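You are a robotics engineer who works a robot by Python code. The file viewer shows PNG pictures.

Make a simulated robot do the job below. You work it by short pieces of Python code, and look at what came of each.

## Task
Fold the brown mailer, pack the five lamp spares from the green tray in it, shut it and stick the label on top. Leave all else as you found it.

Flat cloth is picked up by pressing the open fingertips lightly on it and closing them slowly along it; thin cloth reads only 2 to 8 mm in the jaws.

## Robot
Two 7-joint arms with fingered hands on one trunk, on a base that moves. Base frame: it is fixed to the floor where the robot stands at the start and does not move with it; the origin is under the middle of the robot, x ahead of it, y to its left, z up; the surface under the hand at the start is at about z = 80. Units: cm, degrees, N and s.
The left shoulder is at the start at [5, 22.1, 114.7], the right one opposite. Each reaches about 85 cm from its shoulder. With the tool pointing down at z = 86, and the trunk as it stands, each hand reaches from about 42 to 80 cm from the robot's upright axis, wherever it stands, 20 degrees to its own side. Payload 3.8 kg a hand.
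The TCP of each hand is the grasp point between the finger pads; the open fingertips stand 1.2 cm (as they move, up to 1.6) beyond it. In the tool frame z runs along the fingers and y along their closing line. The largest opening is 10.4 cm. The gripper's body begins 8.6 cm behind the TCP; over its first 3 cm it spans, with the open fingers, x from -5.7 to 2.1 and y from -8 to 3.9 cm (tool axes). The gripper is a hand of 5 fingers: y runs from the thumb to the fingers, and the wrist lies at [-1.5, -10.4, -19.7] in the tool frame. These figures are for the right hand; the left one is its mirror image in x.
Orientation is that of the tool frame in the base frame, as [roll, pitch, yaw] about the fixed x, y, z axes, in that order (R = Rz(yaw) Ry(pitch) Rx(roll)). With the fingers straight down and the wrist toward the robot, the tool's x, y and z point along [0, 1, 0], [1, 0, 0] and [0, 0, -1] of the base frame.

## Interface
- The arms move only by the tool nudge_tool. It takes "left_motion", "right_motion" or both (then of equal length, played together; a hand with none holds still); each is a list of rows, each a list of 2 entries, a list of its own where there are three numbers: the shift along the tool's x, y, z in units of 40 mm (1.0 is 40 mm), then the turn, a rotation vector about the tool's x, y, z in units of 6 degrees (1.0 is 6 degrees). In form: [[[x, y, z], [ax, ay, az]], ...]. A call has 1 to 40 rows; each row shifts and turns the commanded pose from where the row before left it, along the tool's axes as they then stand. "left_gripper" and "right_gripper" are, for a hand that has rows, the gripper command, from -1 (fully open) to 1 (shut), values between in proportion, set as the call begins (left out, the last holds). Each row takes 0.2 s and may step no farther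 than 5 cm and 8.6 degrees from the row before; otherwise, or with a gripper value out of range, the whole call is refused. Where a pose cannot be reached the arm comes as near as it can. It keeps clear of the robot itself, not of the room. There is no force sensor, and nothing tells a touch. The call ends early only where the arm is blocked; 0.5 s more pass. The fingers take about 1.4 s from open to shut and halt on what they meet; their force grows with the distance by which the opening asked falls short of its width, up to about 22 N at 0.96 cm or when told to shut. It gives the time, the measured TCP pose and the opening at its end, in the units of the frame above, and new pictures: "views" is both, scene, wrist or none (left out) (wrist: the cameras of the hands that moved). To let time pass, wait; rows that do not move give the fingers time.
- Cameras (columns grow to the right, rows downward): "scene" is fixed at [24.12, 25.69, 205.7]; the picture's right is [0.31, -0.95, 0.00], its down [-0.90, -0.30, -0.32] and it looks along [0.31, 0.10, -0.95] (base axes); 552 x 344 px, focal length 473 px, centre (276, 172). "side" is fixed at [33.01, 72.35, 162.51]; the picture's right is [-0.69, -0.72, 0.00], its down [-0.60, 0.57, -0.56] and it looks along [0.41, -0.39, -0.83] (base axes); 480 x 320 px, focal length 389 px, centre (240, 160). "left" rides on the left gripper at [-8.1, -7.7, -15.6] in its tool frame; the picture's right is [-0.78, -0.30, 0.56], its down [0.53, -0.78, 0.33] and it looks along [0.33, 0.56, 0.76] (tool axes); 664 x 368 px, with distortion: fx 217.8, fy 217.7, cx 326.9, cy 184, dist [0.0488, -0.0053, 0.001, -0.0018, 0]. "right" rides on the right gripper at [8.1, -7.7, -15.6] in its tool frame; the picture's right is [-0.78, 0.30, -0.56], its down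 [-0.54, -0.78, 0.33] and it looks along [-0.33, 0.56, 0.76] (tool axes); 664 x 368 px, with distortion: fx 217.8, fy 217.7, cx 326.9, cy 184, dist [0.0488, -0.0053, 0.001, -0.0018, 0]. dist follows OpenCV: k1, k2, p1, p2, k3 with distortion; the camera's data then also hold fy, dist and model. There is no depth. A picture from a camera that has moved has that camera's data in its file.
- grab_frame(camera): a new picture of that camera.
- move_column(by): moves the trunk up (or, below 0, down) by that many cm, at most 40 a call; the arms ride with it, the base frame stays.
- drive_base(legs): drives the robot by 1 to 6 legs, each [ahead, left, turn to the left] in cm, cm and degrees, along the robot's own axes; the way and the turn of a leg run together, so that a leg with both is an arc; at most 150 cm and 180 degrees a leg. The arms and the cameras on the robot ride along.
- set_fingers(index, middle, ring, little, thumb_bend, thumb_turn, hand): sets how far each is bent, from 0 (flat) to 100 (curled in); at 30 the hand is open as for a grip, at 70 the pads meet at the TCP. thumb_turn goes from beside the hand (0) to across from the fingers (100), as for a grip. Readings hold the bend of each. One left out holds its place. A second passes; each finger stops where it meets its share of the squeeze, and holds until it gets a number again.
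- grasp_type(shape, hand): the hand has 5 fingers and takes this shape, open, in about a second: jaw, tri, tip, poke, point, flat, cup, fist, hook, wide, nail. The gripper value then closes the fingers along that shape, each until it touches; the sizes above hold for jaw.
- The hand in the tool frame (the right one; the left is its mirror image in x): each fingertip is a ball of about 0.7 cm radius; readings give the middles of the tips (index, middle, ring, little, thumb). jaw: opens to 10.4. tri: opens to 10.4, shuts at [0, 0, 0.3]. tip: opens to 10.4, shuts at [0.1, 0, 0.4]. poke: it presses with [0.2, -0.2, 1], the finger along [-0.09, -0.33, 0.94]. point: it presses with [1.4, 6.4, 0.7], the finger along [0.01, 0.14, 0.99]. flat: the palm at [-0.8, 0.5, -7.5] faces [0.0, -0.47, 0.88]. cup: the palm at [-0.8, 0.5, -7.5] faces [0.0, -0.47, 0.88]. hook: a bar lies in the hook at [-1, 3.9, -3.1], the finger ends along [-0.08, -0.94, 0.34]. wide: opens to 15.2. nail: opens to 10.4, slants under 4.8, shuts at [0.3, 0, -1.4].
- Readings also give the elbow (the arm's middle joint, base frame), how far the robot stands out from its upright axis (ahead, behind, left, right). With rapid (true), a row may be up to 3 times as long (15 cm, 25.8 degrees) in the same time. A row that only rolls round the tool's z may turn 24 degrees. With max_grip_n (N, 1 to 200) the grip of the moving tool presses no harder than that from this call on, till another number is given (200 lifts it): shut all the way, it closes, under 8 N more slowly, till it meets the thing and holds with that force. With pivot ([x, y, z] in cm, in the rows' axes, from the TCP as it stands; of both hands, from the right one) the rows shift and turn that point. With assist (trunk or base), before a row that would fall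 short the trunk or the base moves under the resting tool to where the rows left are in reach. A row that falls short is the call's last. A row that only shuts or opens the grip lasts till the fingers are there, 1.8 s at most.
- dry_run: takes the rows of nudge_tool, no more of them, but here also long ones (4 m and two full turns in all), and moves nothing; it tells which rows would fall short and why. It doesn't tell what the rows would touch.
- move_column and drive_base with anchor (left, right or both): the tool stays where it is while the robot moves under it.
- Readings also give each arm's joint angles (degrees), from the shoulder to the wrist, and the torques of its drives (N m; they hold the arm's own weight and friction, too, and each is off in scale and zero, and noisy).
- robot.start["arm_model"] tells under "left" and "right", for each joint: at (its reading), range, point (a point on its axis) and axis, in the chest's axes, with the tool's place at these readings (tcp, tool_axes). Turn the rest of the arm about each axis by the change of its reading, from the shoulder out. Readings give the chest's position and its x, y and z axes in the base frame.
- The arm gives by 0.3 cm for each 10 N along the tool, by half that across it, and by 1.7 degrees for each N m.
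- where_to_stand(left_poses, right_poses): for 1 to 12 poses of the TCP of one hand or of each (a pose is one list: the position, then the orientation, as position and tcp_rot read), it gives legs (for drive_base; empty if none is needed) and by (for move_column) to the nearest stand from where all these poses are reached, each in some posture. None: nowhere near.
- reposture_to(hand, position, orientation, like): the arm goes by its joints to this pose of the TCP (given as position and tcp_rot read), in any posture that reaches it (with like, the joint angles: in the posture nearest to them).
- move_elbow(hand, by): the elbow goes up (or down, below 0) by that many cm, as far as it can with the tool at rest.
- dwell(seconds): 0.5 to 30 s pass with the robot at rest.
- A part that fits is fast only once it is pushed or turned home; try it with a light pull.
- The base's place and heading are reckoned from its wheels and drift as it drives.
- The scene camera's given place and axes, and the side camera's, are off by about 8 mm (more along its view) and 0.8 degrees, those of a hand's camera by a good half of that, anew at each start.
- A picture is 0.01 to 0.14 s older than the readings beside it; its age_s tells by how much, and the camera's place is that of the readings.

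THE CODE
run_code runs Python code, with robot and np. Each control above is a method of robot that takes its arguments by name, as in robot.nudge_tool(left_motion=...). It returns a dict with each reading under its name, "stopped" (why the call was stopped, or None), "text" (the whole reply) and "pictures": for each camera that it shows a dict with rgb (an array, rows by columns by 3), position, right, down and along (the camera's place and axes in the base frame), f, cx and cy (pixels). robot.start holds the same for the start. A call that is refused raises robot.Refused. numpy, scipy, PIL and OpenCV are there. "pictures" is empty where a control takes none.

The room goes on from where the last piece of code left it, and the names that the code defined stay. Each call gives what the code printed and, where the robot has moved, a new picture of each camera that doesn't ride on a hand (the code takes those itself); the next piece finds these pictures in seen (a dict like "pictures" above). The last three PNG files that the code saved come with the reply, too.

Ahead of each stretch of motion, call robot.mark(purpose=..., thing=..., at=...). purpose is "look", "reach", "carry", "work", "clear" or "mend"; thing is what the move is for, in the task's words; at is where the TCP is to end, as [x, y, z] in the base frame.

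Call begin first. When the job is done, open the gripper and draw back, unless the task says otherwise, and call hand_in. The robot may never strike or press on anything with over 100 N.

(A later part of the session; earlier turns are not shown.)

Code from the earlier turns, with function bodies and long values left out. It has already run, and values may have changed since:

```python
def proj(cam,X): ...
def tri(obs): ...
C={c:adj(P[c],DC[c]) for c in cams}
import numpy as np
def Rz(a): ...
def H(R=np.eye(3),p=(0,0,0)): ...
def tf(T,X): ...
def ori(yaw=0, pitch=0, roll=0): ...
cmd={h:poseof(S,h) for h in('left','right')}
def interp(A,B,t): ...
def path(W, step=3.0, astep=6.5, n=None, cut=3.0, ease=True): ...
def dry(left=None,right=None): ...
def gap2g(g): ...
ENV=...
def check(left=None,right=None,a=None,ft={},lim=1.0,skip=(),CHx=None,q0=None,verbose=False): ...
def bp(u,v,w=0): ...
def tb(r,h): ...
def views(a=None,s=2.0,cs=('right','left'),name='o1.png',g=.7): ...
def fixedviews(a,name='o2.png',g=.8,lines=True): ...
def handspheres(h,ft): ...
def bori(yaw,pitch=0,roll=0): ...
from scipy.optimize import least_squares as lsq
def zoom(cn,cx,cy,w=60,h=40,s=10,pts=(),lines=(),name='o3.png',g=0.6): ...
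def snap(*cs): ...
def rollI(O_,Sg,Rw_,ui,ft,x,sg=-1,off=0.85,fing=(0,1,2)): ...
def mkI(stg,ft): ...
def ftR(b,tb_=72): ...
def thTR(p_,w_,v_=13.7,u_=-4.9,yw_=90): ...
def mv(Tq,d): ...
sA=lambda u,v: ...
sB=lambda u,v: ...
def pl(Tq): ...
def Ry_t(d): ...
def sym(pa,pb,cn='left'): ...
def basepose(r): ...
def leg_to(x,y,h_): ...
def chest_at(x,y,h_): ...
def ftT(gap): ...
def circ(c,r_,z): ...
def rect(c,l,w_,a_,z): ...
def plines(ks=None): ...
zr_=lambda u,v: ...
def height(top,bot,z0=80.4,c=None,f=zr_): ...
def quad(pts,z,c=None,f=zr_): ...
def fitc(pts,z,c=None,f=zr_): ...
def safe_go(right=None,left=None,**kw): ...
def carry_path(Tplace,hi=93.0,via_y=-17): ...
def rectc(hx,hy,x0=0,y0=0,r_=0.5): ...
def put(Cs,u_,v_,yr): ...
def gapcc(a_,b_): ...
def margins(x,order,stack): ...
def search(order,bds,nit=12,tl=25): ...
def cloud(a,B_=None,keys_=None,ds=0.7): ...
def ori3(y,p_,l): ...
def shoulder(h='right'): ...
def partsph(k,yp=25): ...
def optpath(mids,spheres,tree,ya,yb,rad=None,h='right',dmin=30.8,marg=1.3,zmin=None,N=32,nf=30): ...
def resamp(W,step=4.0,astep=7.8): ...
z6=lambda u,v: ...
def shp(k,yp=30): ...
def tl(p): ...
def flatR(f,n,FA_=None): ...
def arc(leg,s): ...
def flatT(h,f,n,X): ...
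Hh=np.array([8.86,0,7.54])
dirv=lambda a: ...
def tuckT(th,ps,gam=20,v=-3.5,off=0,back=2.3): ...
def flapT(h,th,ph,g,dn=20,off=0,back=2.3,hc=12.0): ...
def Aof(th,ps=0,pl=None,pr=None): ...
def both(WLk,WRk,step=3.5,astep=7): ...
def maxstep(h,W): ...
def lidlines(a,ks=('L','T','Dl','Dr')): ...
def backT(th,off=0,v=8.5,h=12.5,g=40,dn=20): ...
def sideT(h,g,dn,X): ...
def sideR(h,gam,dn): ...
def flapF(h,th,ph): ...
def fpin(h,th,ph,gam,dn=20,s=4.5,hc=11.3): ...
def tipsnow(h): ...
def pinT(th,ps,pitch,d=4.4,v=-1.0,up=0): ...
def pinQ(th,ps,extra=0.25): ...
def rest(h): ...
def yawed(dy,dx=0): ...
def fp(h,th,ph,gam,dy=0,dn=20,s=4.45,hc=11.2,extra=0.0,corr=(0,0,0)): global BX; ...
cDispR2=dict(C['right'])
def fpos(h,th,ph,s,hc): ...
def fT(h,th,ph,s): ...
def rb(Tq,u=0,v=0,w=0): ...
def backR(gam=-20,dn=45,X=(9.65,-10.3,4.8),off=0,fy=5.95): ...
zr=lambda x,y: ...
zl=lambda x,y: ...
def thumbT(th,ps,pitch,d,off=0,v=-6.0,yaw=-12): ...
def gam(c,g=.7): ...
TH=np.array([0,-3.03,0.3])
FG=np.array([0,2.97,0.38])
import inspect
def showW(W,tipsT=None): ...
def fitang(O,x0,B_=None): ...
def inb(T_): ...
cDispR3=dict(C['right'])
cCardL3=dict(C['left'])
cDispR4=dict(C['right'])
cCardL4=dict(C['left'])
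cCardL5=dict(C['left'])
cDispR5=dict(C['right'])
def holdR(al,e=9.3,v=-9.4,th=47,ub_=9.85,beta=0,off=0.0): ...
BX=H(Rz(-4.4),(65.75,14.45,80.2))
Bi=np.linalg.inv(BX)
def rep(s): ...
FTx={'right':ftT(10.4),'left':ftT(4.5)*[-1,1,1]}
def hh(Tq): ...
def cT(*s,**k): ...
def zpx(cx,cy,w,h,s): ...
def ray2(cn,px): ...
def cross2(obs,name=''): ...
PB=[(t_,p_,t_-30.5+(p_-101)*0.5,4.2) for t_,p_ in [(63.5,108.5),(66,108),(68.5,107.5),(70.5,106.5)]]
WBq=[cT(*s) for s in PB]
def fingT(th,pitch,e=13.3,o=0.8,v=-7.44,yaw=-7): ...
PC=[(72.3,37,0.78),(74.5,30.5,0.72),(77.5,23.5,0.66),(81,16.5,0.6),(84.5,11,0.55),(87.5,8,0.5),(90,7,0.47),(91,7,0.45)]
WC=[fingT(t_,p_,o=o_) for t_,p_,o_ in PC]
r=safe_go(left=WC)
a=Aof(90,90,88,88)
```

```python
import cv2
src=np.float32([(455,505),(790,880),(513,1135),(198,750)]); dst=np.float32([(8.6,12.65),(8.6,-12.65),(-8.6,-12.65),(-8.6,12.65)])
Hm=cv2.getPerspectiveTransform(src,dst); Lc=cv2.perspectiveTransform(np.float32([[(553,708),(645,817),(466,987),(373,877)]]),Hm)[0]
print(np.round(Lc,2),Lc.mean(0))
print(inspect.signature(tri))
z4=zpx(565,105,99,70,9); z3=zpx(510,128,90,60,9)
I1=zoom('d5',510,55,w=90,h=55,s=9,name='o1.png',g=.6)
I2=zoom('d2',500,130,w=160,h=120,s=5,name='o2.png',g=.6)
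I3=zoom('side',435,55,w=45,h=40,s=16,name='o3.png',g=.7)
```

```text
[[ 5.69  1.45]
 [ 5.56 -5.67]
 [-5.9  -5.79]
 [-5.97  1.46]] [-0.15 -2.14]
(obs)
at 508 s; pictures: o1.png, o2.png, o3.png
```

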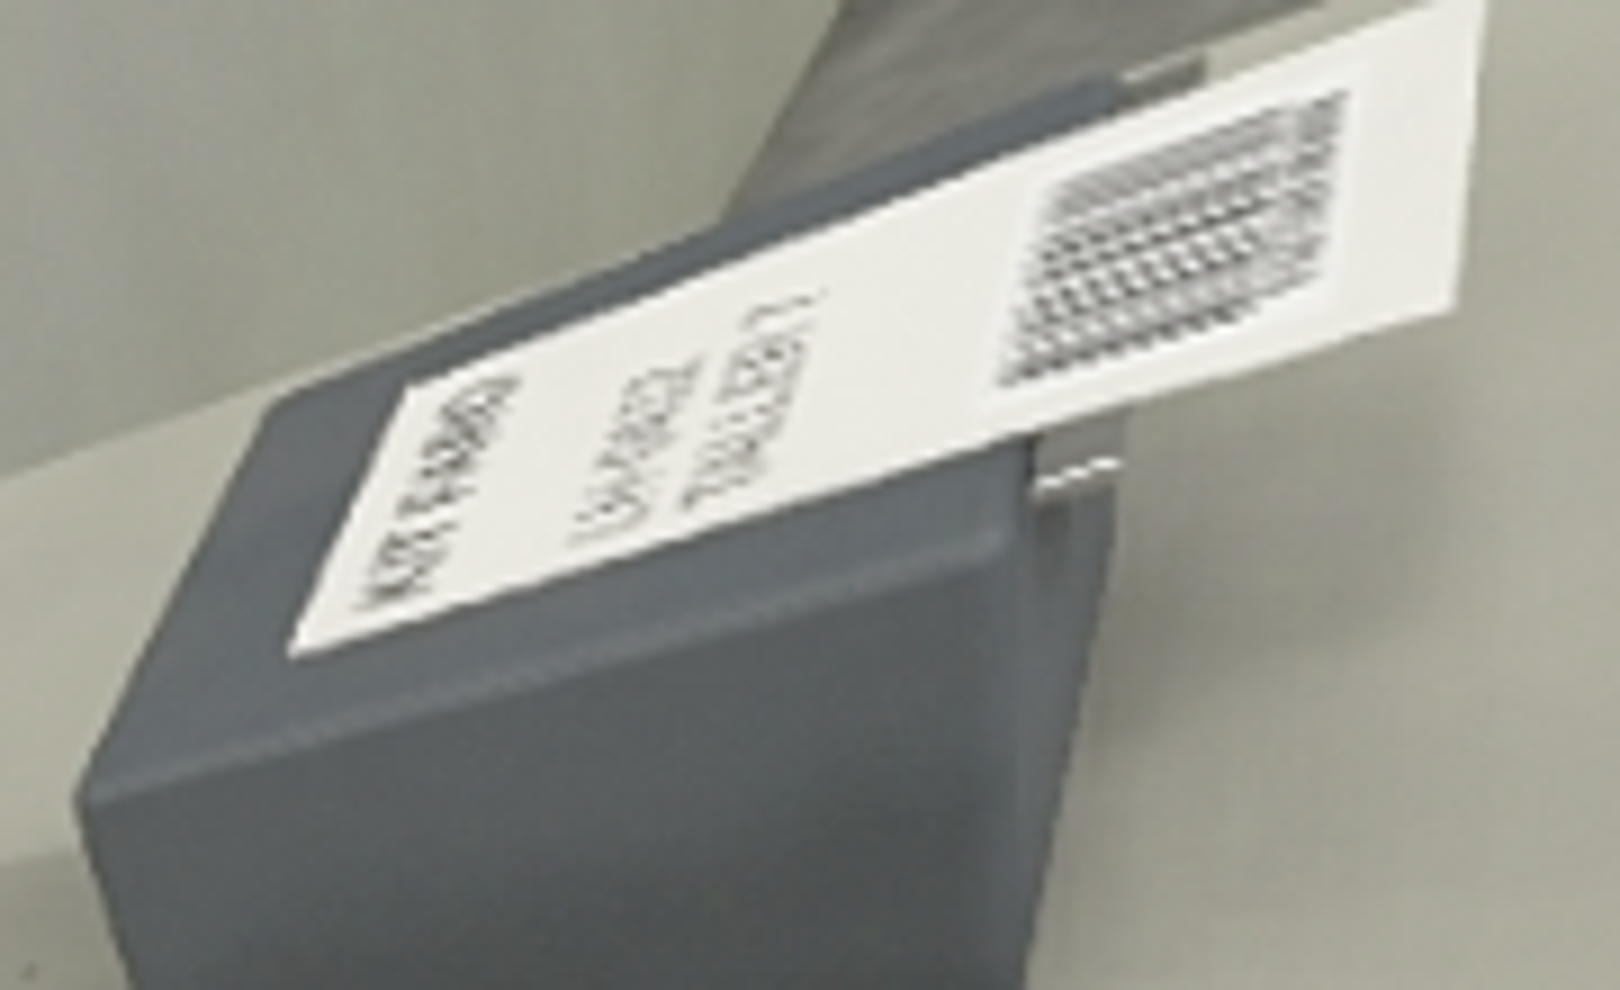

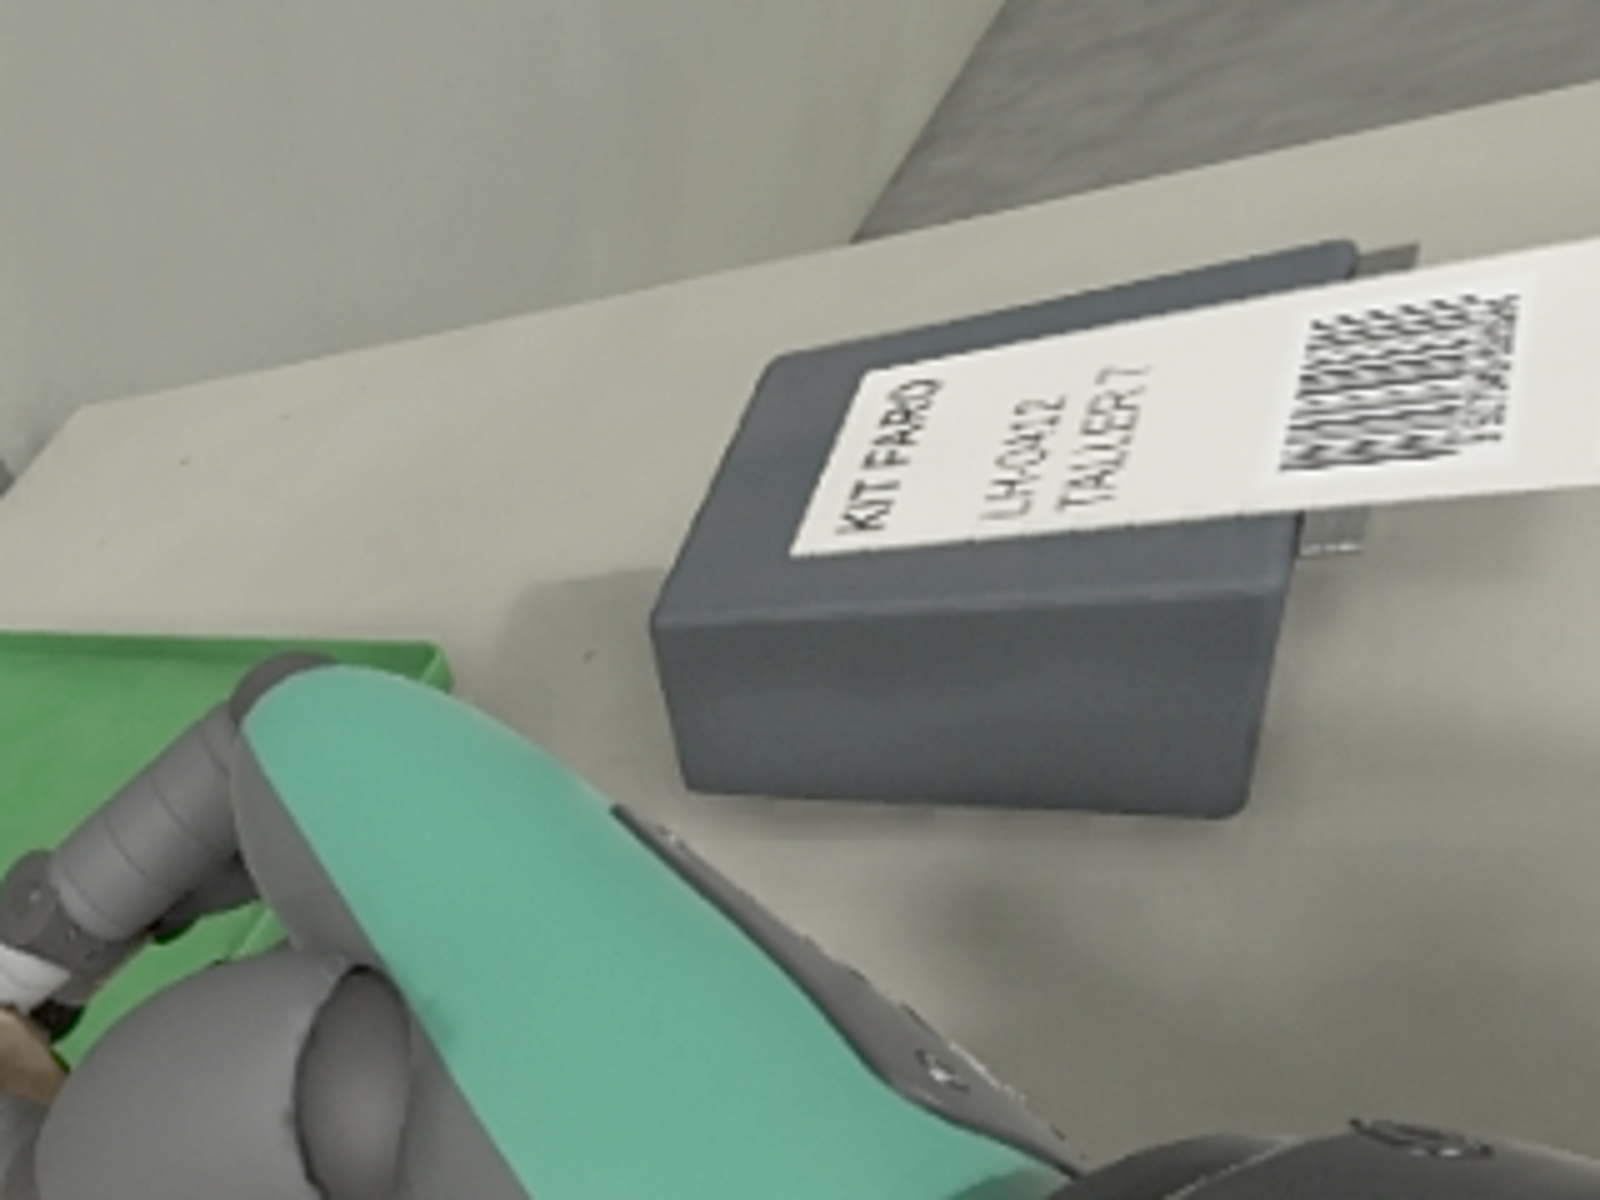

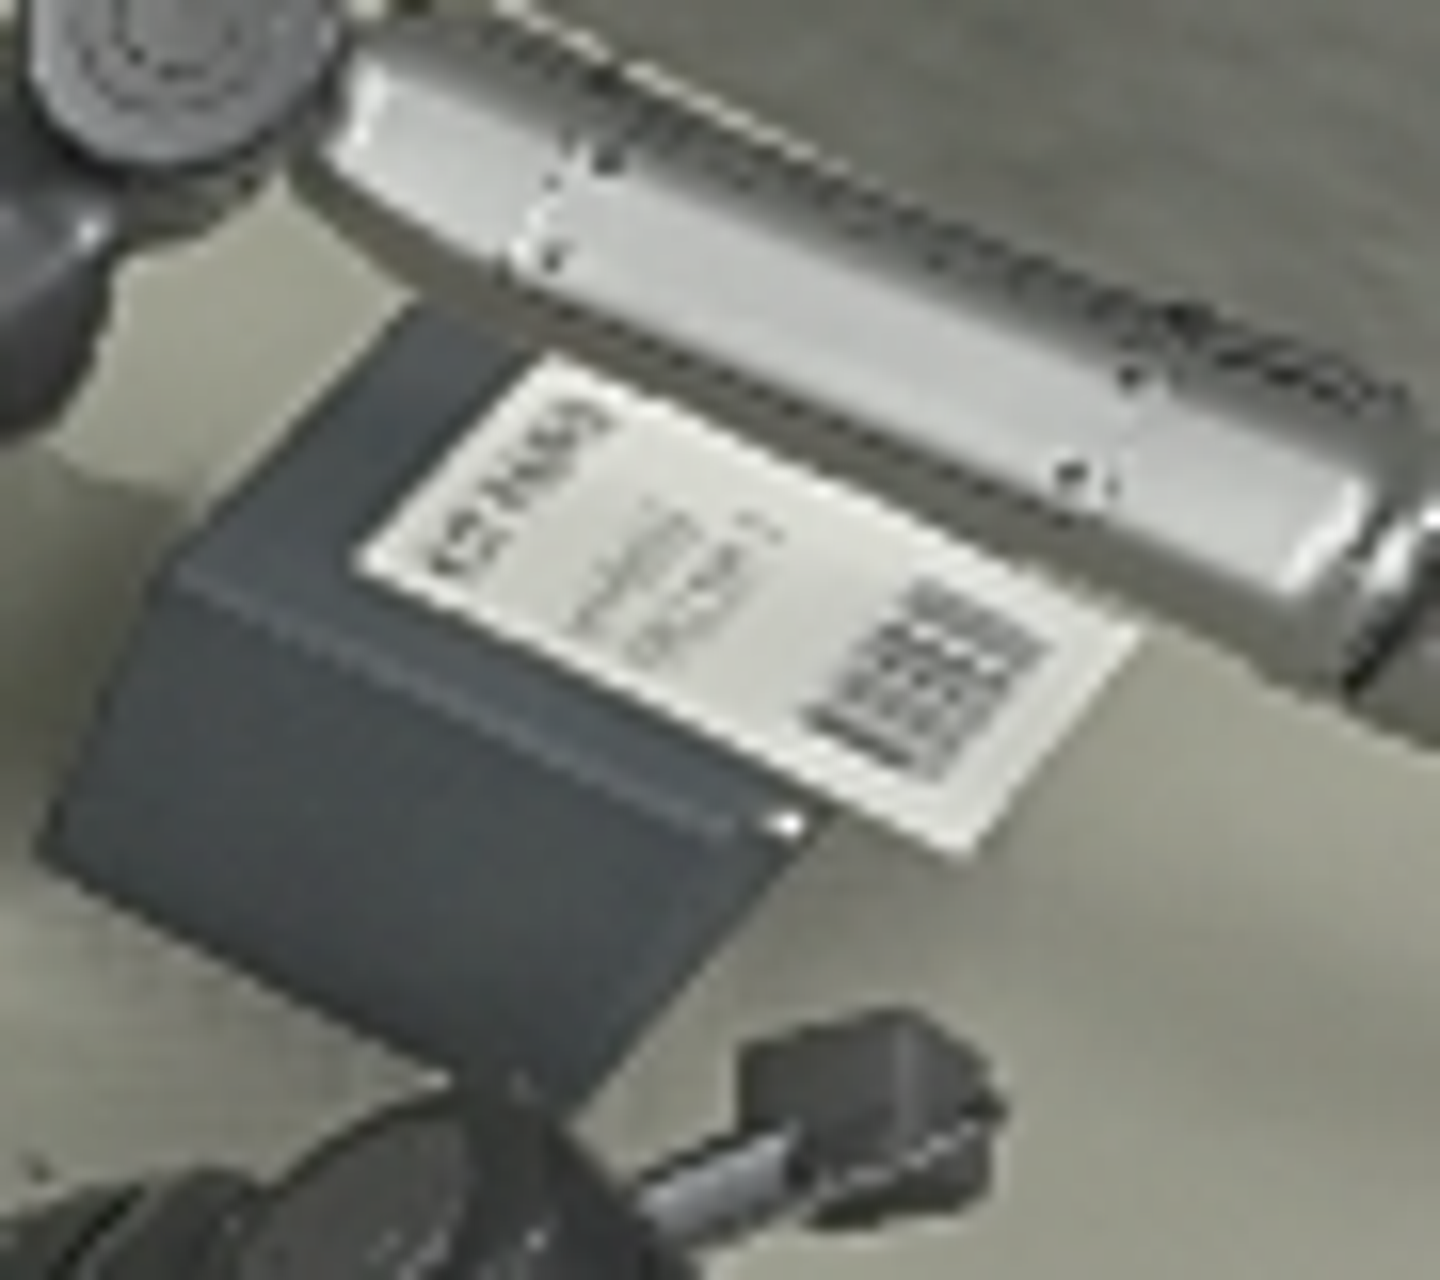

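```python
z5=zpx(510,55,90,55,9); z2_=zpx(500,130,160,120,5); zsd=zpx(435,55,45,40,16)
def tri2(obs):
    def f(X):
        o=[]
        for cn,px in obs:
            c=C[cn]; d=np.linalg.norm(X-np.array(c['position'])); o+=list((np.array(proj(c,X)).reshape(-1)[:2]-np.array(px))*d/c.get('f',218))
        return o
    s=lsq(f,[56,-28,88.]); return s.x,np.round(s.fun,2)
LP={'far-left':[('d4',z4(274,722)),('d3',z3(334,589)),('d5',z5(287,659)),('d2',z2_(790,557)),('side',zsd(350,562))],
 'far-right':[('d4',z4(377,404)),('d3',z3(451,290)),('d5',z5(406,388)),('d2',z2_(863,374)),('side',zsd(545,348))],
 'near-right':[('d4',z4(1709,109)),('d3',z3(1463,106)),('d5',z5(1486,-20)),('side',zsd(1150,625))],
 'near-left':[('d4',z4(1745,529)),('d3',z3(1412,493)),('d5',z5(1454,308)),('side',zsd(965,862))],
 'plate-left':[('d4',z4(1330,650)),('d3',z3(1112,577)),('d5',z5(1122,460)),('d2',z2_(1364,545)),('side',zsd(800,825))],
 'plate-right':[('d4',z4(1350,140)),('d3',z3(1204,112)),('d5',z5(1207,57)),('d2',z2_(1419,244))],
 'body front-left-bottom':[('d4',z4(1105,1160)),('d3',z3(1012,985)),('d2',z2_(1243,815))]}
LX={}
for k,o in LP.items():
    X,res=tri2(o); LX[k]=X; X2,_=tri2([x for x in o if x[0]!='side']); print(k,np.round(X,2),'hand only',np.round(X2,2),np.abs(res).max())
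```

```text
far-left [ 62.95 -25.24  86.88] hand only [ 62.69 -24.75  87.2 ] 0.49
far-right [ 63.76 -33.13  86.85] hand only [ 63.47 -32.48  87.19] 0.52
near-right [ 52.02 -33.24  87.36] hand only [ 51.98 -33.37  87.22] 0.67
near-left [ 51.27 -25.24  87.58] hand only [ 51.25 -25.5   87.35] 0.43
plate-left [ 53.55 -24.    87.54] hand only [ 53.55 -24.36  87.21] 0.55
plate-right [ 54.5  -34.4   87.09] hand only [ 54.5  -34.4   87.09] 0.39
body front-left-bottom [ 54.28 -23.51  79.88] hand only [ 54.28 -23.51  79.88] 0.06
at 508 s; pictures: none, as the robot has not moved
```

```python
Ln=(np.array([51.25,-25.5,87.3])+[51.98,-33.37,87.25])/2; Lyaw=4.5; Ld=Rz(Lyaw)@np.array([1.,0,0])
print(Ln)
def labG(pitch,ins=1.2,back=0,up=0,yaw=Lyaw):
    R_=ori(yaw,pitch); return H(R_,Ln+(ins-back)*Ld+[0,0,up]-R_@np.array([0,-0.1,0.38]))
R0_=cmd['right']
for p_ in (65,72,78):
    Tg=labG(p_); Tp=labG(p_,back=4.5,up=0.3)
    r1_=rb(R0_,0.5,-4.5,1.0); r2_=interp(R0_,Tp,0.4); r2_[:3,3]=[60,-11,97]; r3_=interp(R0_,Tp,0.85); r3_[:3,3]=[47.5,-24,93]
    W=path([R0_,r1_,r2_,r3_,Tp],step=3.8,astep=7.5)
    sp,nm=handspheres('right',ftT(4.0)); X=tf(Tg,sp[:,:3]); m=X[:,0]+sp[:,3]>41.2
    print(p_,len(W),'low over table %.1f'%((X[m,2]-sp[m,3]).min()-80.1),dry(right=W+[interp(Tp,Tg,.5),Tg])[:150].split('\n')[0])
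    check(None,W,Aof(91,88,88,88),ft={'right':ftT(10.4),'left':FTx['left']},lim=0.6)
    for dz_,pp in ((3.2,p_),(2.4,60)):
        R_=bori(0,pp); Tl=H(R_,bp(-4.7,-2.1,7.6+dz_)-R_@np.array([0,-0.1,0.38]))
        print('   place',pp,np.round(Tl[:3,3],1),np.round(tf(Tl,np.array([-1.5,-10.4,-19.7])),1))
print([k for k in ENV] if isinstance(ENV,dict) else ENV)
```

```text
[ 51.61 -29.43  87.28]
65 20 low over table 3.8 every row is in reach
rows 20 ik err {'left': np.float64(0.0), 'right': np.float64(0.0)} end q {'left': [60, 28, -66, 113, 21, -85, 62], 'right': [27, 94, -79, 115, -90, -71, 162]}
  l L/middle_tip -0.50@0; l L/index_tip -0.44@19; r B/middle_tip 0.37@0; l L/middle 0.46@0; l L/index 0.50@19; l F/thumb_tip 0.54@19; r B/middle 0.57@0; r Br/middle 0.58@0
   place 65 [60.6 12.7 91.3] [38.3 13.  90.2]
   place 60 [60.6 12.7 90.5] [38.3 13.  91.3]
72 21 low over table 3.5 every row is in reach
rows 21 ik err {'left': np.float64(0.0), 'right': np.float64(0.0)} end q {'left': [60, 28, -66, 113, 21, -84, 62], 'right': [16, 89, -68, 109, -94, -78, 163]}
  l L/middle_tip -0.50@0; l L/index_tip -0.44@20; r B/middle_tip 0.37@0; l L/middle 0.46@0; l L/index 0.50@20; l F/thumb_tip 0.54@20; r B/middle 0.57@0; r Br/middle 0.58@0
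   place 72 [60.6 12.7 91.2] [38.6 12.9 87.4]
   place 60 [60.6 12.7 90.5] [38.3 13.  91.3]
78 21 low over table 3.1 every row is in reach
rows 21 ik err {'left': np.float64(0.0), 'right': np.float64(0.0)} end q {'left': [60, 28, -66, 113, 21, -84, 62], 'right': [6, 83, -58, 105, -98, -82, 164]}
  l L/middle_tip -0.50@0; l L/index_tip -0.44@20; r B/middle_tip 0.37@0; l L/middle 0.46@0; l L/index 0.50@20; l F/thumb_tip 0.54@20; r B/middle 0.57@0; r Br/middle 0.58@0
   place 78 [60.6 12.7 91.2] [39.1 12.9 85.1]
   place 60 [60.6 12.7 90.5] [38.3 13.  91.3]
['table', 'disp', 'tray', 'items']
at 508 s; pictures: scene, side
```

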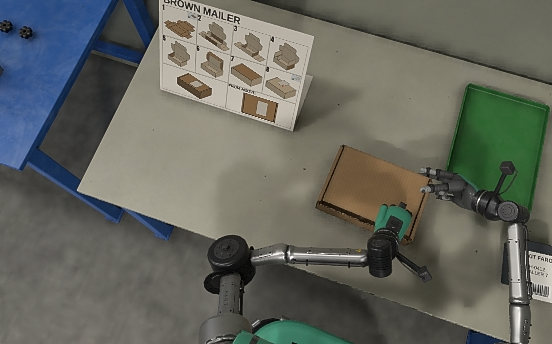

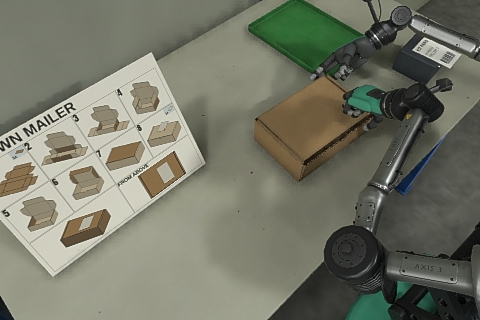

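```python
print([ (j['range']) for j in robot.start['arm_model']['right']['joints']] if 'joints' in robot.start['arm_model']['right'] else robot.start['arm_model']['right'].keys())
def placeR(pitch,dz,u=-4.7,v=-2.1,yaw=0):
    R_=bori(yaw,pitch); return H(R_,bp(u,v,7.6+dz)-R_@np.array([0,-0.1,0.38]))
for p_,yw in ((72,0),(65,0),(72,15),(65,20)):
    Tg=labG(p_,yaw=Lyaw+yw); Tp=labG(p_,back=4.5,up=0.3,yaw=Lyaw+yw)
    r1_=rb(R0_,0.5,-4.5,1.0); r2_=interp(R0_,Tp,0.4); r2_[:3,3]=[60,-11,97]; r3_=interp(R0_,Tp,0.85); r3_[:3,3]=[47.5,-24,93]
    Tl=mv(Tg,np.array([-3,0,6.])); Ta=placeR(p_,7,yaw=yw); Tb=placeR(min(p_,65),3,yaw=yw); Tc=placeR(55,2.3,yaw=yw); Td=placeR(55,2.5,u=-10,yaw=yw)
    keysW=[r1_,r2_,r3_,Tp,Tg,Tl,interp(Tl,Ta,.5),Ta,Tb,Tc,Td]
    t_=dry(right=keysW); print(p_,yw,t_[:260].split('\n')[0])
    Wf=path([R0_]+keysW[:4],step=3.8,astep=7.5)+path([Tp,Tg,Tl,Ta,Tb],step=3.8,astep=7.5)
    check(None,Wf,Aof(91,88,88,88),ft={'right':ftT(1),'left':FTx['left']},lim=-5)
```

```text
dict_keys(['at', 'range', 'point', 'axis', 'slides', 'tcp', 'tool_axes'])
72 0 every row is in reach
rows 38 ik err {'left': np.float64(0.0), 'right': np.float64(0.0)} end q {'left': [62, 29, -68, 113, 22, -84, 64], 'right': [32, 13, -67, 99, -73, -68, 88]}
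  
65 0 every row is in reach
rows 37 ik err {'left': np.float64(0.0), 'right': np.float64(0.0)} end q {'left': [62, 29, -68, 113, 22, -84, 64], 'right': [39, 15, -75, 99, -67, -75, 90]}
  
72 15 right hand would fall short: row 8 (row 8: the arm would meet the robot's body; short by 7.3 cm and 2.0 degrees; another posture of the arm reaches the last pose; with assist the robot looks for a place from which the rows are in reach)
rows 38 ik err {'left': np.float64(0.0), 'right': np.float64(0.0)} end q {'left': [62, 29, -68, 113, 22, -84, 64], 'right': [-6, -20, -22, 106, -18, 4, -6]}
  
65 20 every row is in reach
rows 37 ik err {'left': np.float64(0.0), 'right': np.float64(0.0)} end q {'left': [62, 29, -68, 113, 22, -84, 64], 'right': [69, 30, -103, 107, 127, 72, -67]}
at 508 s; pictures: scene, side
```

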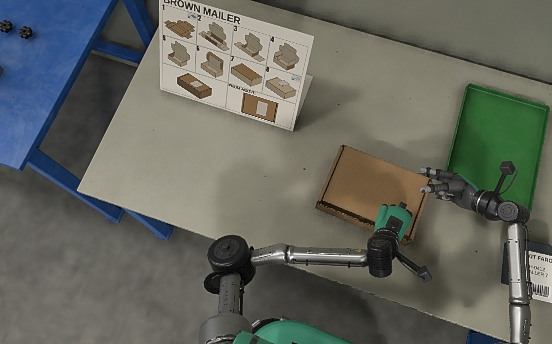

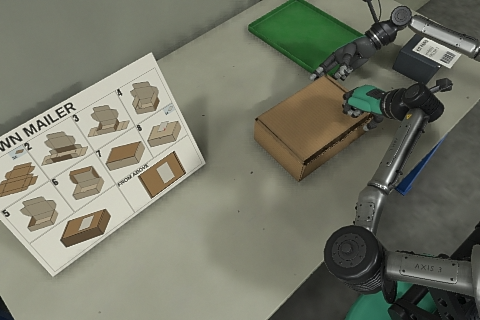

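```python
R0_=cmd['right']; L0=cmd['left']
r1_=rb(R0_,0.6,-5.0,1.2)
WR=[interp(R0_,rb(R0_,0.35,-0.3,0.1),1),interp(R0_,r1_,0.25),interp(R0_,r1_,0.5),interp(R0_,r1_,0.77),r1_]
WR[1]=rb(WR[1],0.3,0,0); WR[2]=rb(WR[2],0.2,0,0)
WL=[rb(L0,0,0,z_) for z_ in (0.25,0.6,1.1,1.7,2.2)]
robot.mark(purpose='clear',thing='lid of the mailer',at=[round(float(v),1) for v in WL[-1][:3,3]])
r=safe_go(left=WL,right=WR)
snap('right','left','scene','side'); a=Aof(90,88,88,88); views(None); fixedviews(a,lines=False)
print(tb(r,'left'))
I1=zoom('left',340,265,w=160,h=102,s=5,name='o3.png',g=.7)
```

```text
>> None ["left joints allow a turn about the tool's z of: [220.0, -40.0]", "right joints allow a turn about the tool's z of: [30.0, -70.0]"]
left [57.61, 7.94, 90.16] [172.9, 0.0, 78.8] off [-0.2  -0.02 -0.01] 0.2 gap 4.48 q [60, 27, -62, 114, 21, -88, 59]
right [71.67, -0.89, 91.81] [-104.6, -39.9, 17.9] off [-0.03  0.04  0.15] 0.2 gap 10.0 q [64, 24, -40, 54, 92, -70, 61]
[[ -4.71  -8.33   9.9 ]
 [ -4.42  -6.63   9.89]
 [ -8.66  -4.45  15.25]
 [ -8.71  -3.35  16.01]
 [-10.52  -6.78   9.28]]
at 509 s; pictures: scene, side, o1.png, o2.png, o3.png
```

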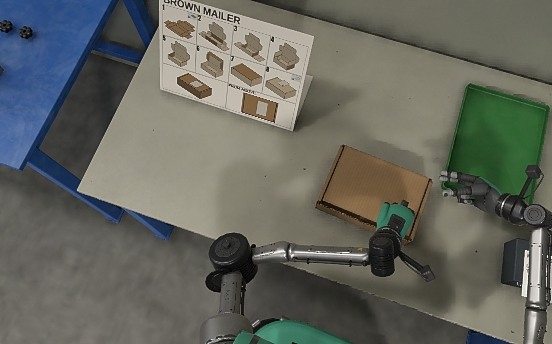

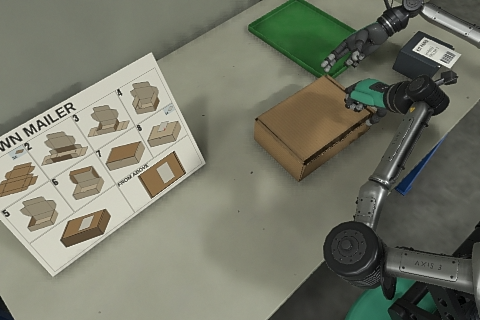

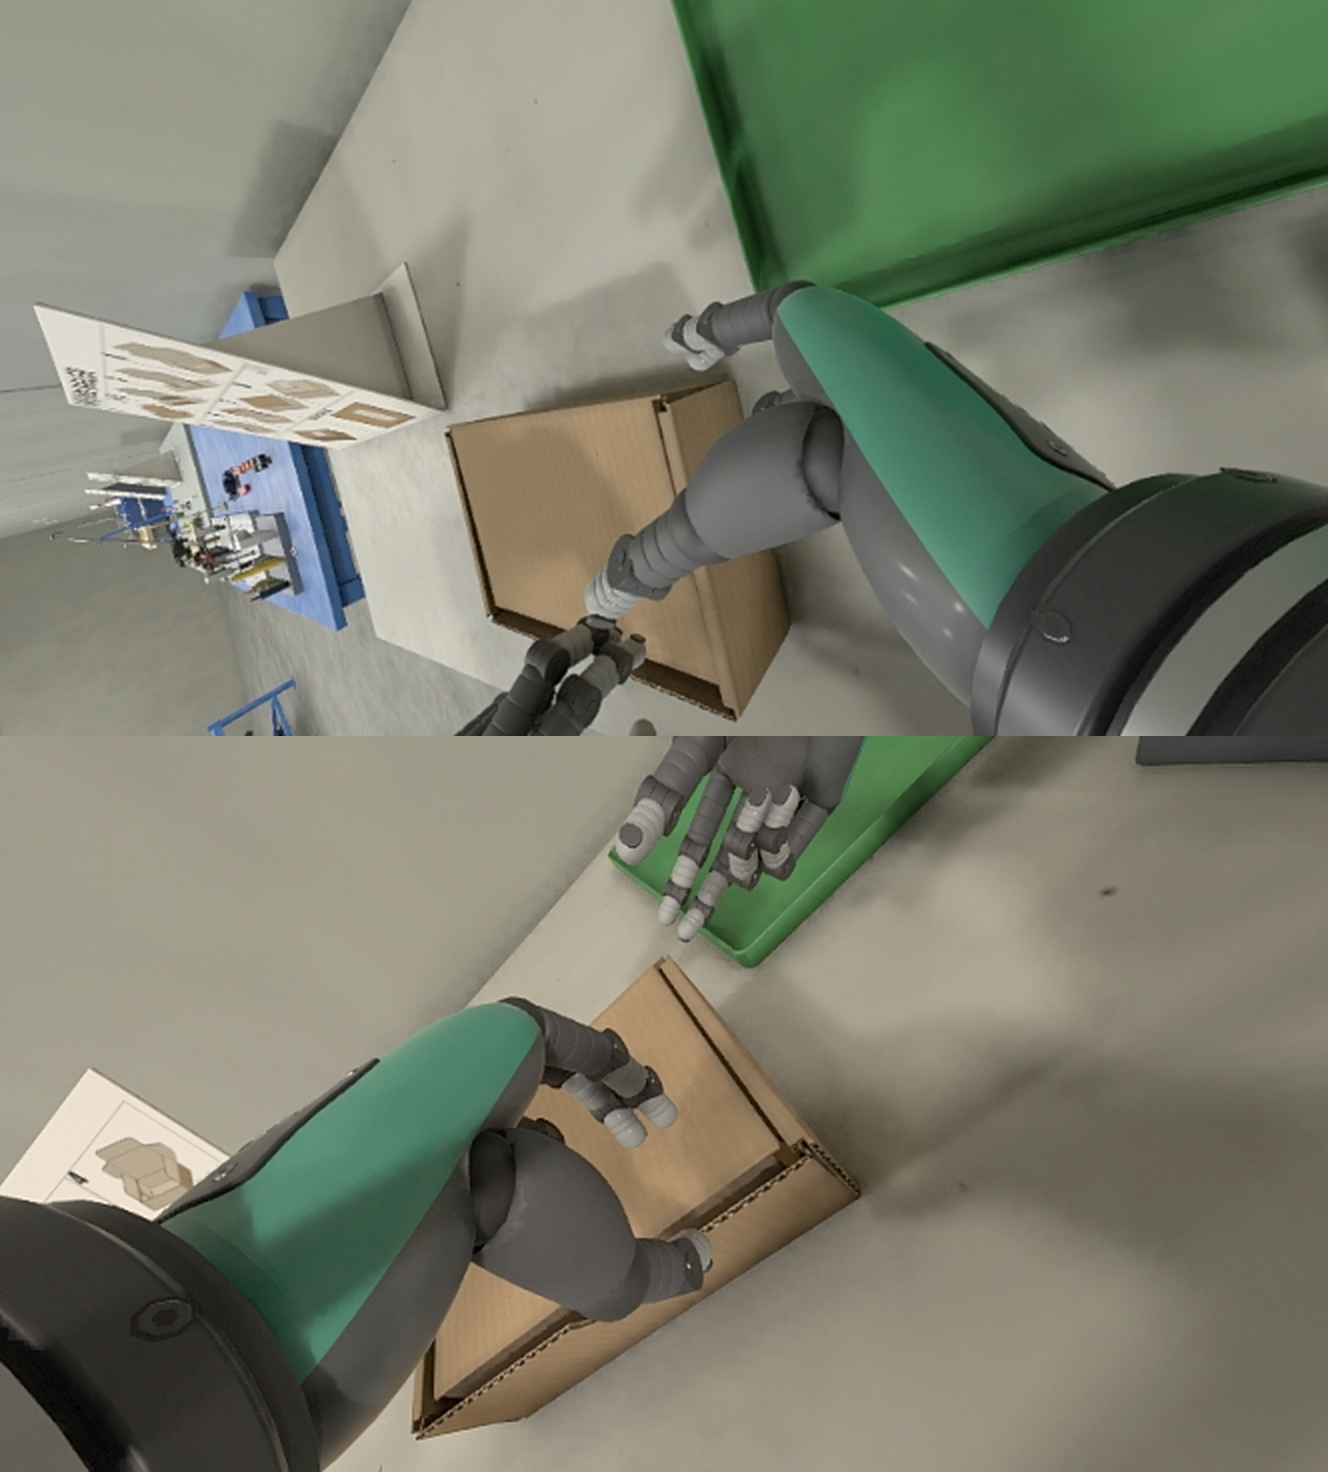

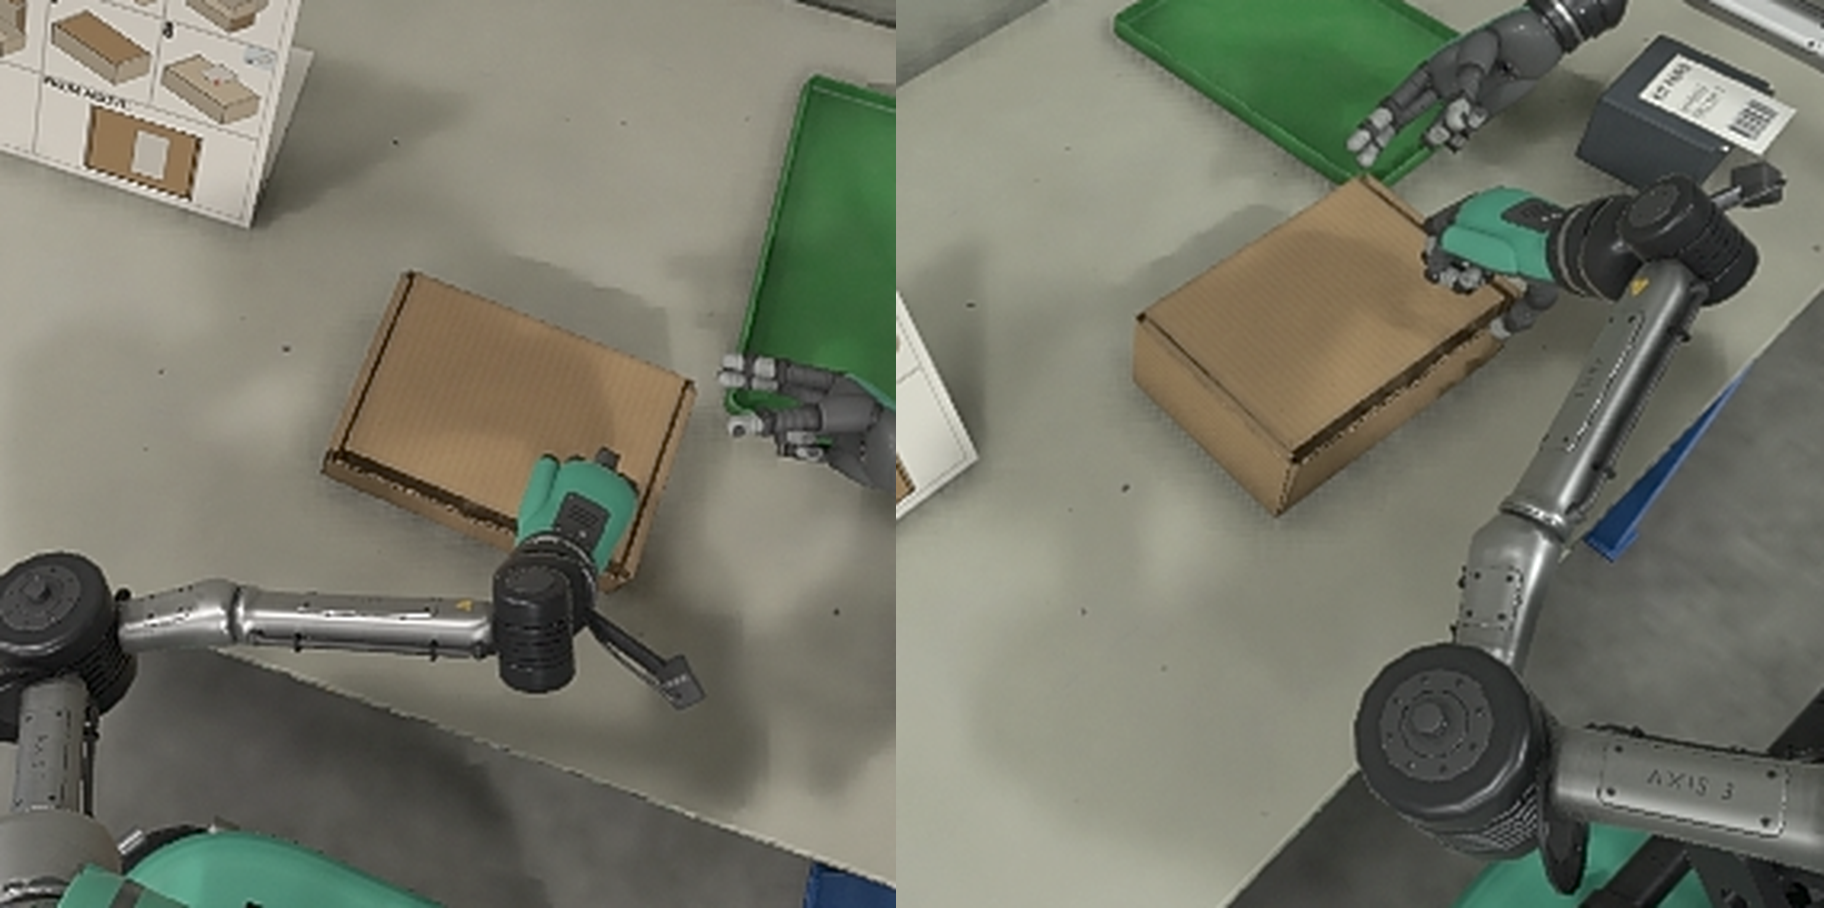

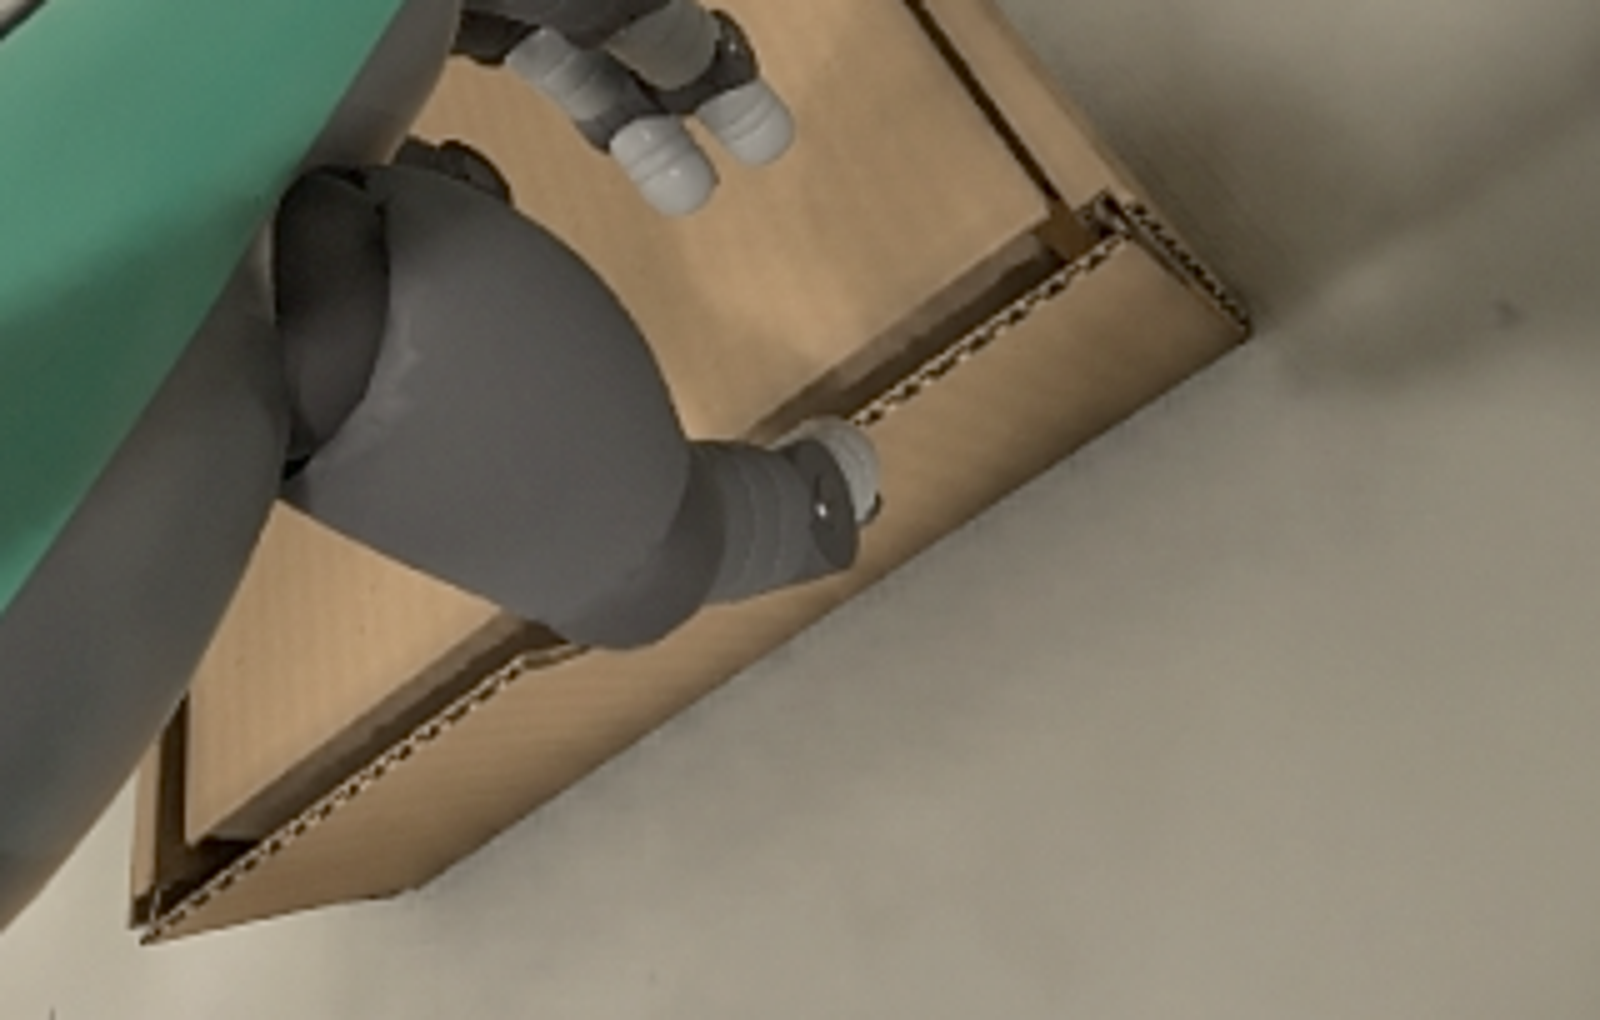

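```python
ref_shut={k:dict(C[k]) for k in ('scene','side','left','right')}
def pressL(u,v,dz=0,yaw=-65,pitch=8,P=(0,0,0.38)):
    R_=bori(yaw,pitch); return H(R_,bp(u,v,7.6+0.7+dz)-R_@np.array(P,float))
L0=cmd['left']; R0_=cmd['right']
for yw,pt in ((-60,10),(-75,10),(-90,0),(-75,0),(-60,25),(-90,20)):
    Tw=pressL(3,7,8.5,yw,pt)
    ks_=[interp(L0,Tw,.5),Tw,pressL(4.8,-2.1,0,yw,pt),pressL(-5.2,-2.1,0,yw,pt)]
    print(yw,pt,dry(left=ks_)[:200].split('\n')[0], np.round(np.linalg.norm(tf(ks_[2],np.array([1.5,-10.4,-19.7]))-shoulder('left')),1))
    check(path([L0]+ks_[:3],step=3,astep=7),None,Aof(91,88,88,88),ft={'right':ftT(10.4),'left':ftT(0.1)*[-1,1,1]},lim=-5)
```

```text
-60 10 every row is in reach 53.9
rows 13 ik err {'left': np.float64(0.0), 'right': np.float64(0.0)} end q {'left': [68, 28, -54, 71, 82, -58, -33], 'right': [64, 24, -39, 54, 92, -70, 61]}
  
-75 10 every row is in reach 57.3
rows 15 ik err {'left': np.float64(0.0), 'right': np.float64(0.0)} end q {'left': [72, 22, -53, 57, 93, -68, -56], 'right': [64, 24, -39, 54, 92, -70, 61]}
  
-90 0 every row is in reach 60.8
rows 17 ik err {'left': np.float64(0.0), 'right': np.float64(0.0)} end q {'left': [82, 10, -58, 36, 92, -81, -72], 'right': [64, 24, -39, 54, 92, -70, 61]}
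  
-75 0 every row is in reach 58.1
rows 15 ik err {'left': np.float64(0.0), 'right': np.float64(0.0)} end q {'left': [77, 18, -57, 54, 86, -73, -51], 'right': [64, 24, -39, 54, 92, -70, 61]}
  
-60 25 every row is in reach 52.6
rows 13 ik err {'left': np.float64(0.0), 'right': np.float64(0.0)} end q {'left': [60, 33, -51, 76, 95, -45, -46], 'right': [64, 24, -39, 54, 92, -70, 61]}
  
-90 20 every row is in reach 61.2
rows 17 ik err {'left': np.float64(0.0), 'right': np.float64(0.0)} end q {'left': [77, 13, -49, 32, 106, -81, -84], 'right': [64, 24, -39, 54, 92, -70, 61]}
at 509 s; pictures: scene, side
```

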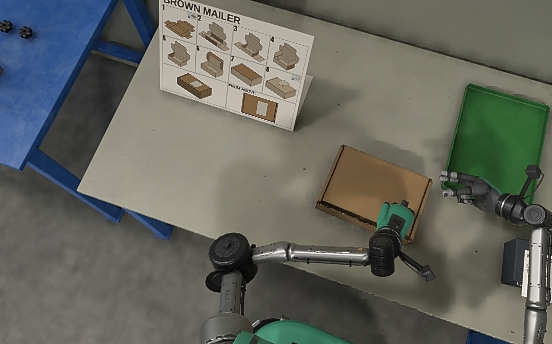

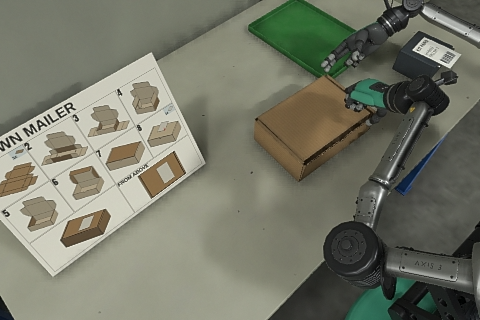

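```python
print(ENV['disp'])
Tg=labG(70); Tp=labG(70,back=4.6,up=0.2)
r2_=interp(R0_,Tp,0.4); r2_[:3,3]=[59,-10.5,95.5]; r3_=interp(R0_,Tp,0.85); r3_[:3,3]=[47.5,-23.5,91]
Tw=pressL(3,7,8.5,-72,5); l1=interp(L0,Tw,0.35); l1[:3,3]=bp(-4.5,-2,14)
WL,WR=both([L0,l1,Tw],[R0_,r2_,r3_,Tp],4.0,7.8)
print(len(WR),maxstep('right',WR),maxstep('left',WL))
check(WL,WR,Aof(91,88,88,88),ft={'right':ftT(6),'left':FTx['left']},lim=2.5)
# clearance of the right hand from dispenser and label
sp,nm=handspheres('right',ftT(3.6))
def dispclear(T_,sp=sp,nm=nm):
    X=tf(T_,sp[:,:3]); Q=(X-Ln)@Rz(Lyaw)
    out=[]
    for lo,hi in (((2.95,-6.1,-7.3),(14.5,6.1,0)),((2.25,-5.1,-0.25),(3,5.1,0)),((0,-4,-0.03),(3,4,0.03))):
        d=np.linalg.norm(np.maximum(np.maximum(np.array(lo)-Q,Q-np.array(hi)),0),axis=1)-sp[:,3]; out.append((round(float(d.min()),2),str(nm[d.argmin()])))
    return out
print(min(min(d for d,_ in dispclear(T_)) for T_ in WR), dispclear(Tg))
robot.mark(purpose='reach',thing='label on the dispenser',at=[round(float(v),1) for v in Tg[:3,3]])
r=safe_go(left=WL,right=WR,rg=gap2g(3.6))
snap('right','left','scene','side'); views(None); fixedviews(a,lines=False)
```

```text
((50.5, -35.5, 80), (65.3, -22.8, 88))
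19 (np.float64(2.5), np.float64(7.5)) (np.float64(1.2), np.float64(3.8))
rows 19 ik err {'left': np.float64(0.0), 'right': np.float64(0.0)} end q {'left': [77, 34, -49, 68, 93, -79, -48], 'right': [9, 90, -62, 111, -93, -76, 163]}
  l F/thumb_tip 1.61@0; r Or/middle_tip 1.92@0; r Sr/middle_tip 1.92@0; l L/middle_tip 2.00@0; l L/index_tip 2.05@0; r Or/index_tip 2.23@0; r B/middle_tip 2.27@0; r Br/middle_tip 2.28@0; r B/index_tip 2.37@0; r Sr/index_tip 2.38@0; r disp/middle_tip 2.42@18; r disp/index_tip 2.49@18
2.8 [(1.83, 'middle_tip'), (1.73, 'middle_tip'), (1.39, 'ring')]
>> None ["left joints allow a turn about the tool's z of: [40.0, -190.0]", "right joints allow a turn about the tool's z of: [30.0, -210.0]"]
left [69.21, 21.21, 97.48] [174.6, -0.2, 13.7] off [-0.06 -0.02  0.1 ] 0.5 gap 4.48 q [76, 33, -47, 69, 91, -80, -47]
right [47.72, -29.52, 87.7] [110.0, 0.0, 94.4] off [-0.18  0.21  0.  ] 0.1 gap 3.47 q [11, 90, -64, 112, -93, -77, 162]
at 513 s; pictures: scene, side, o1.png, o2.png
```

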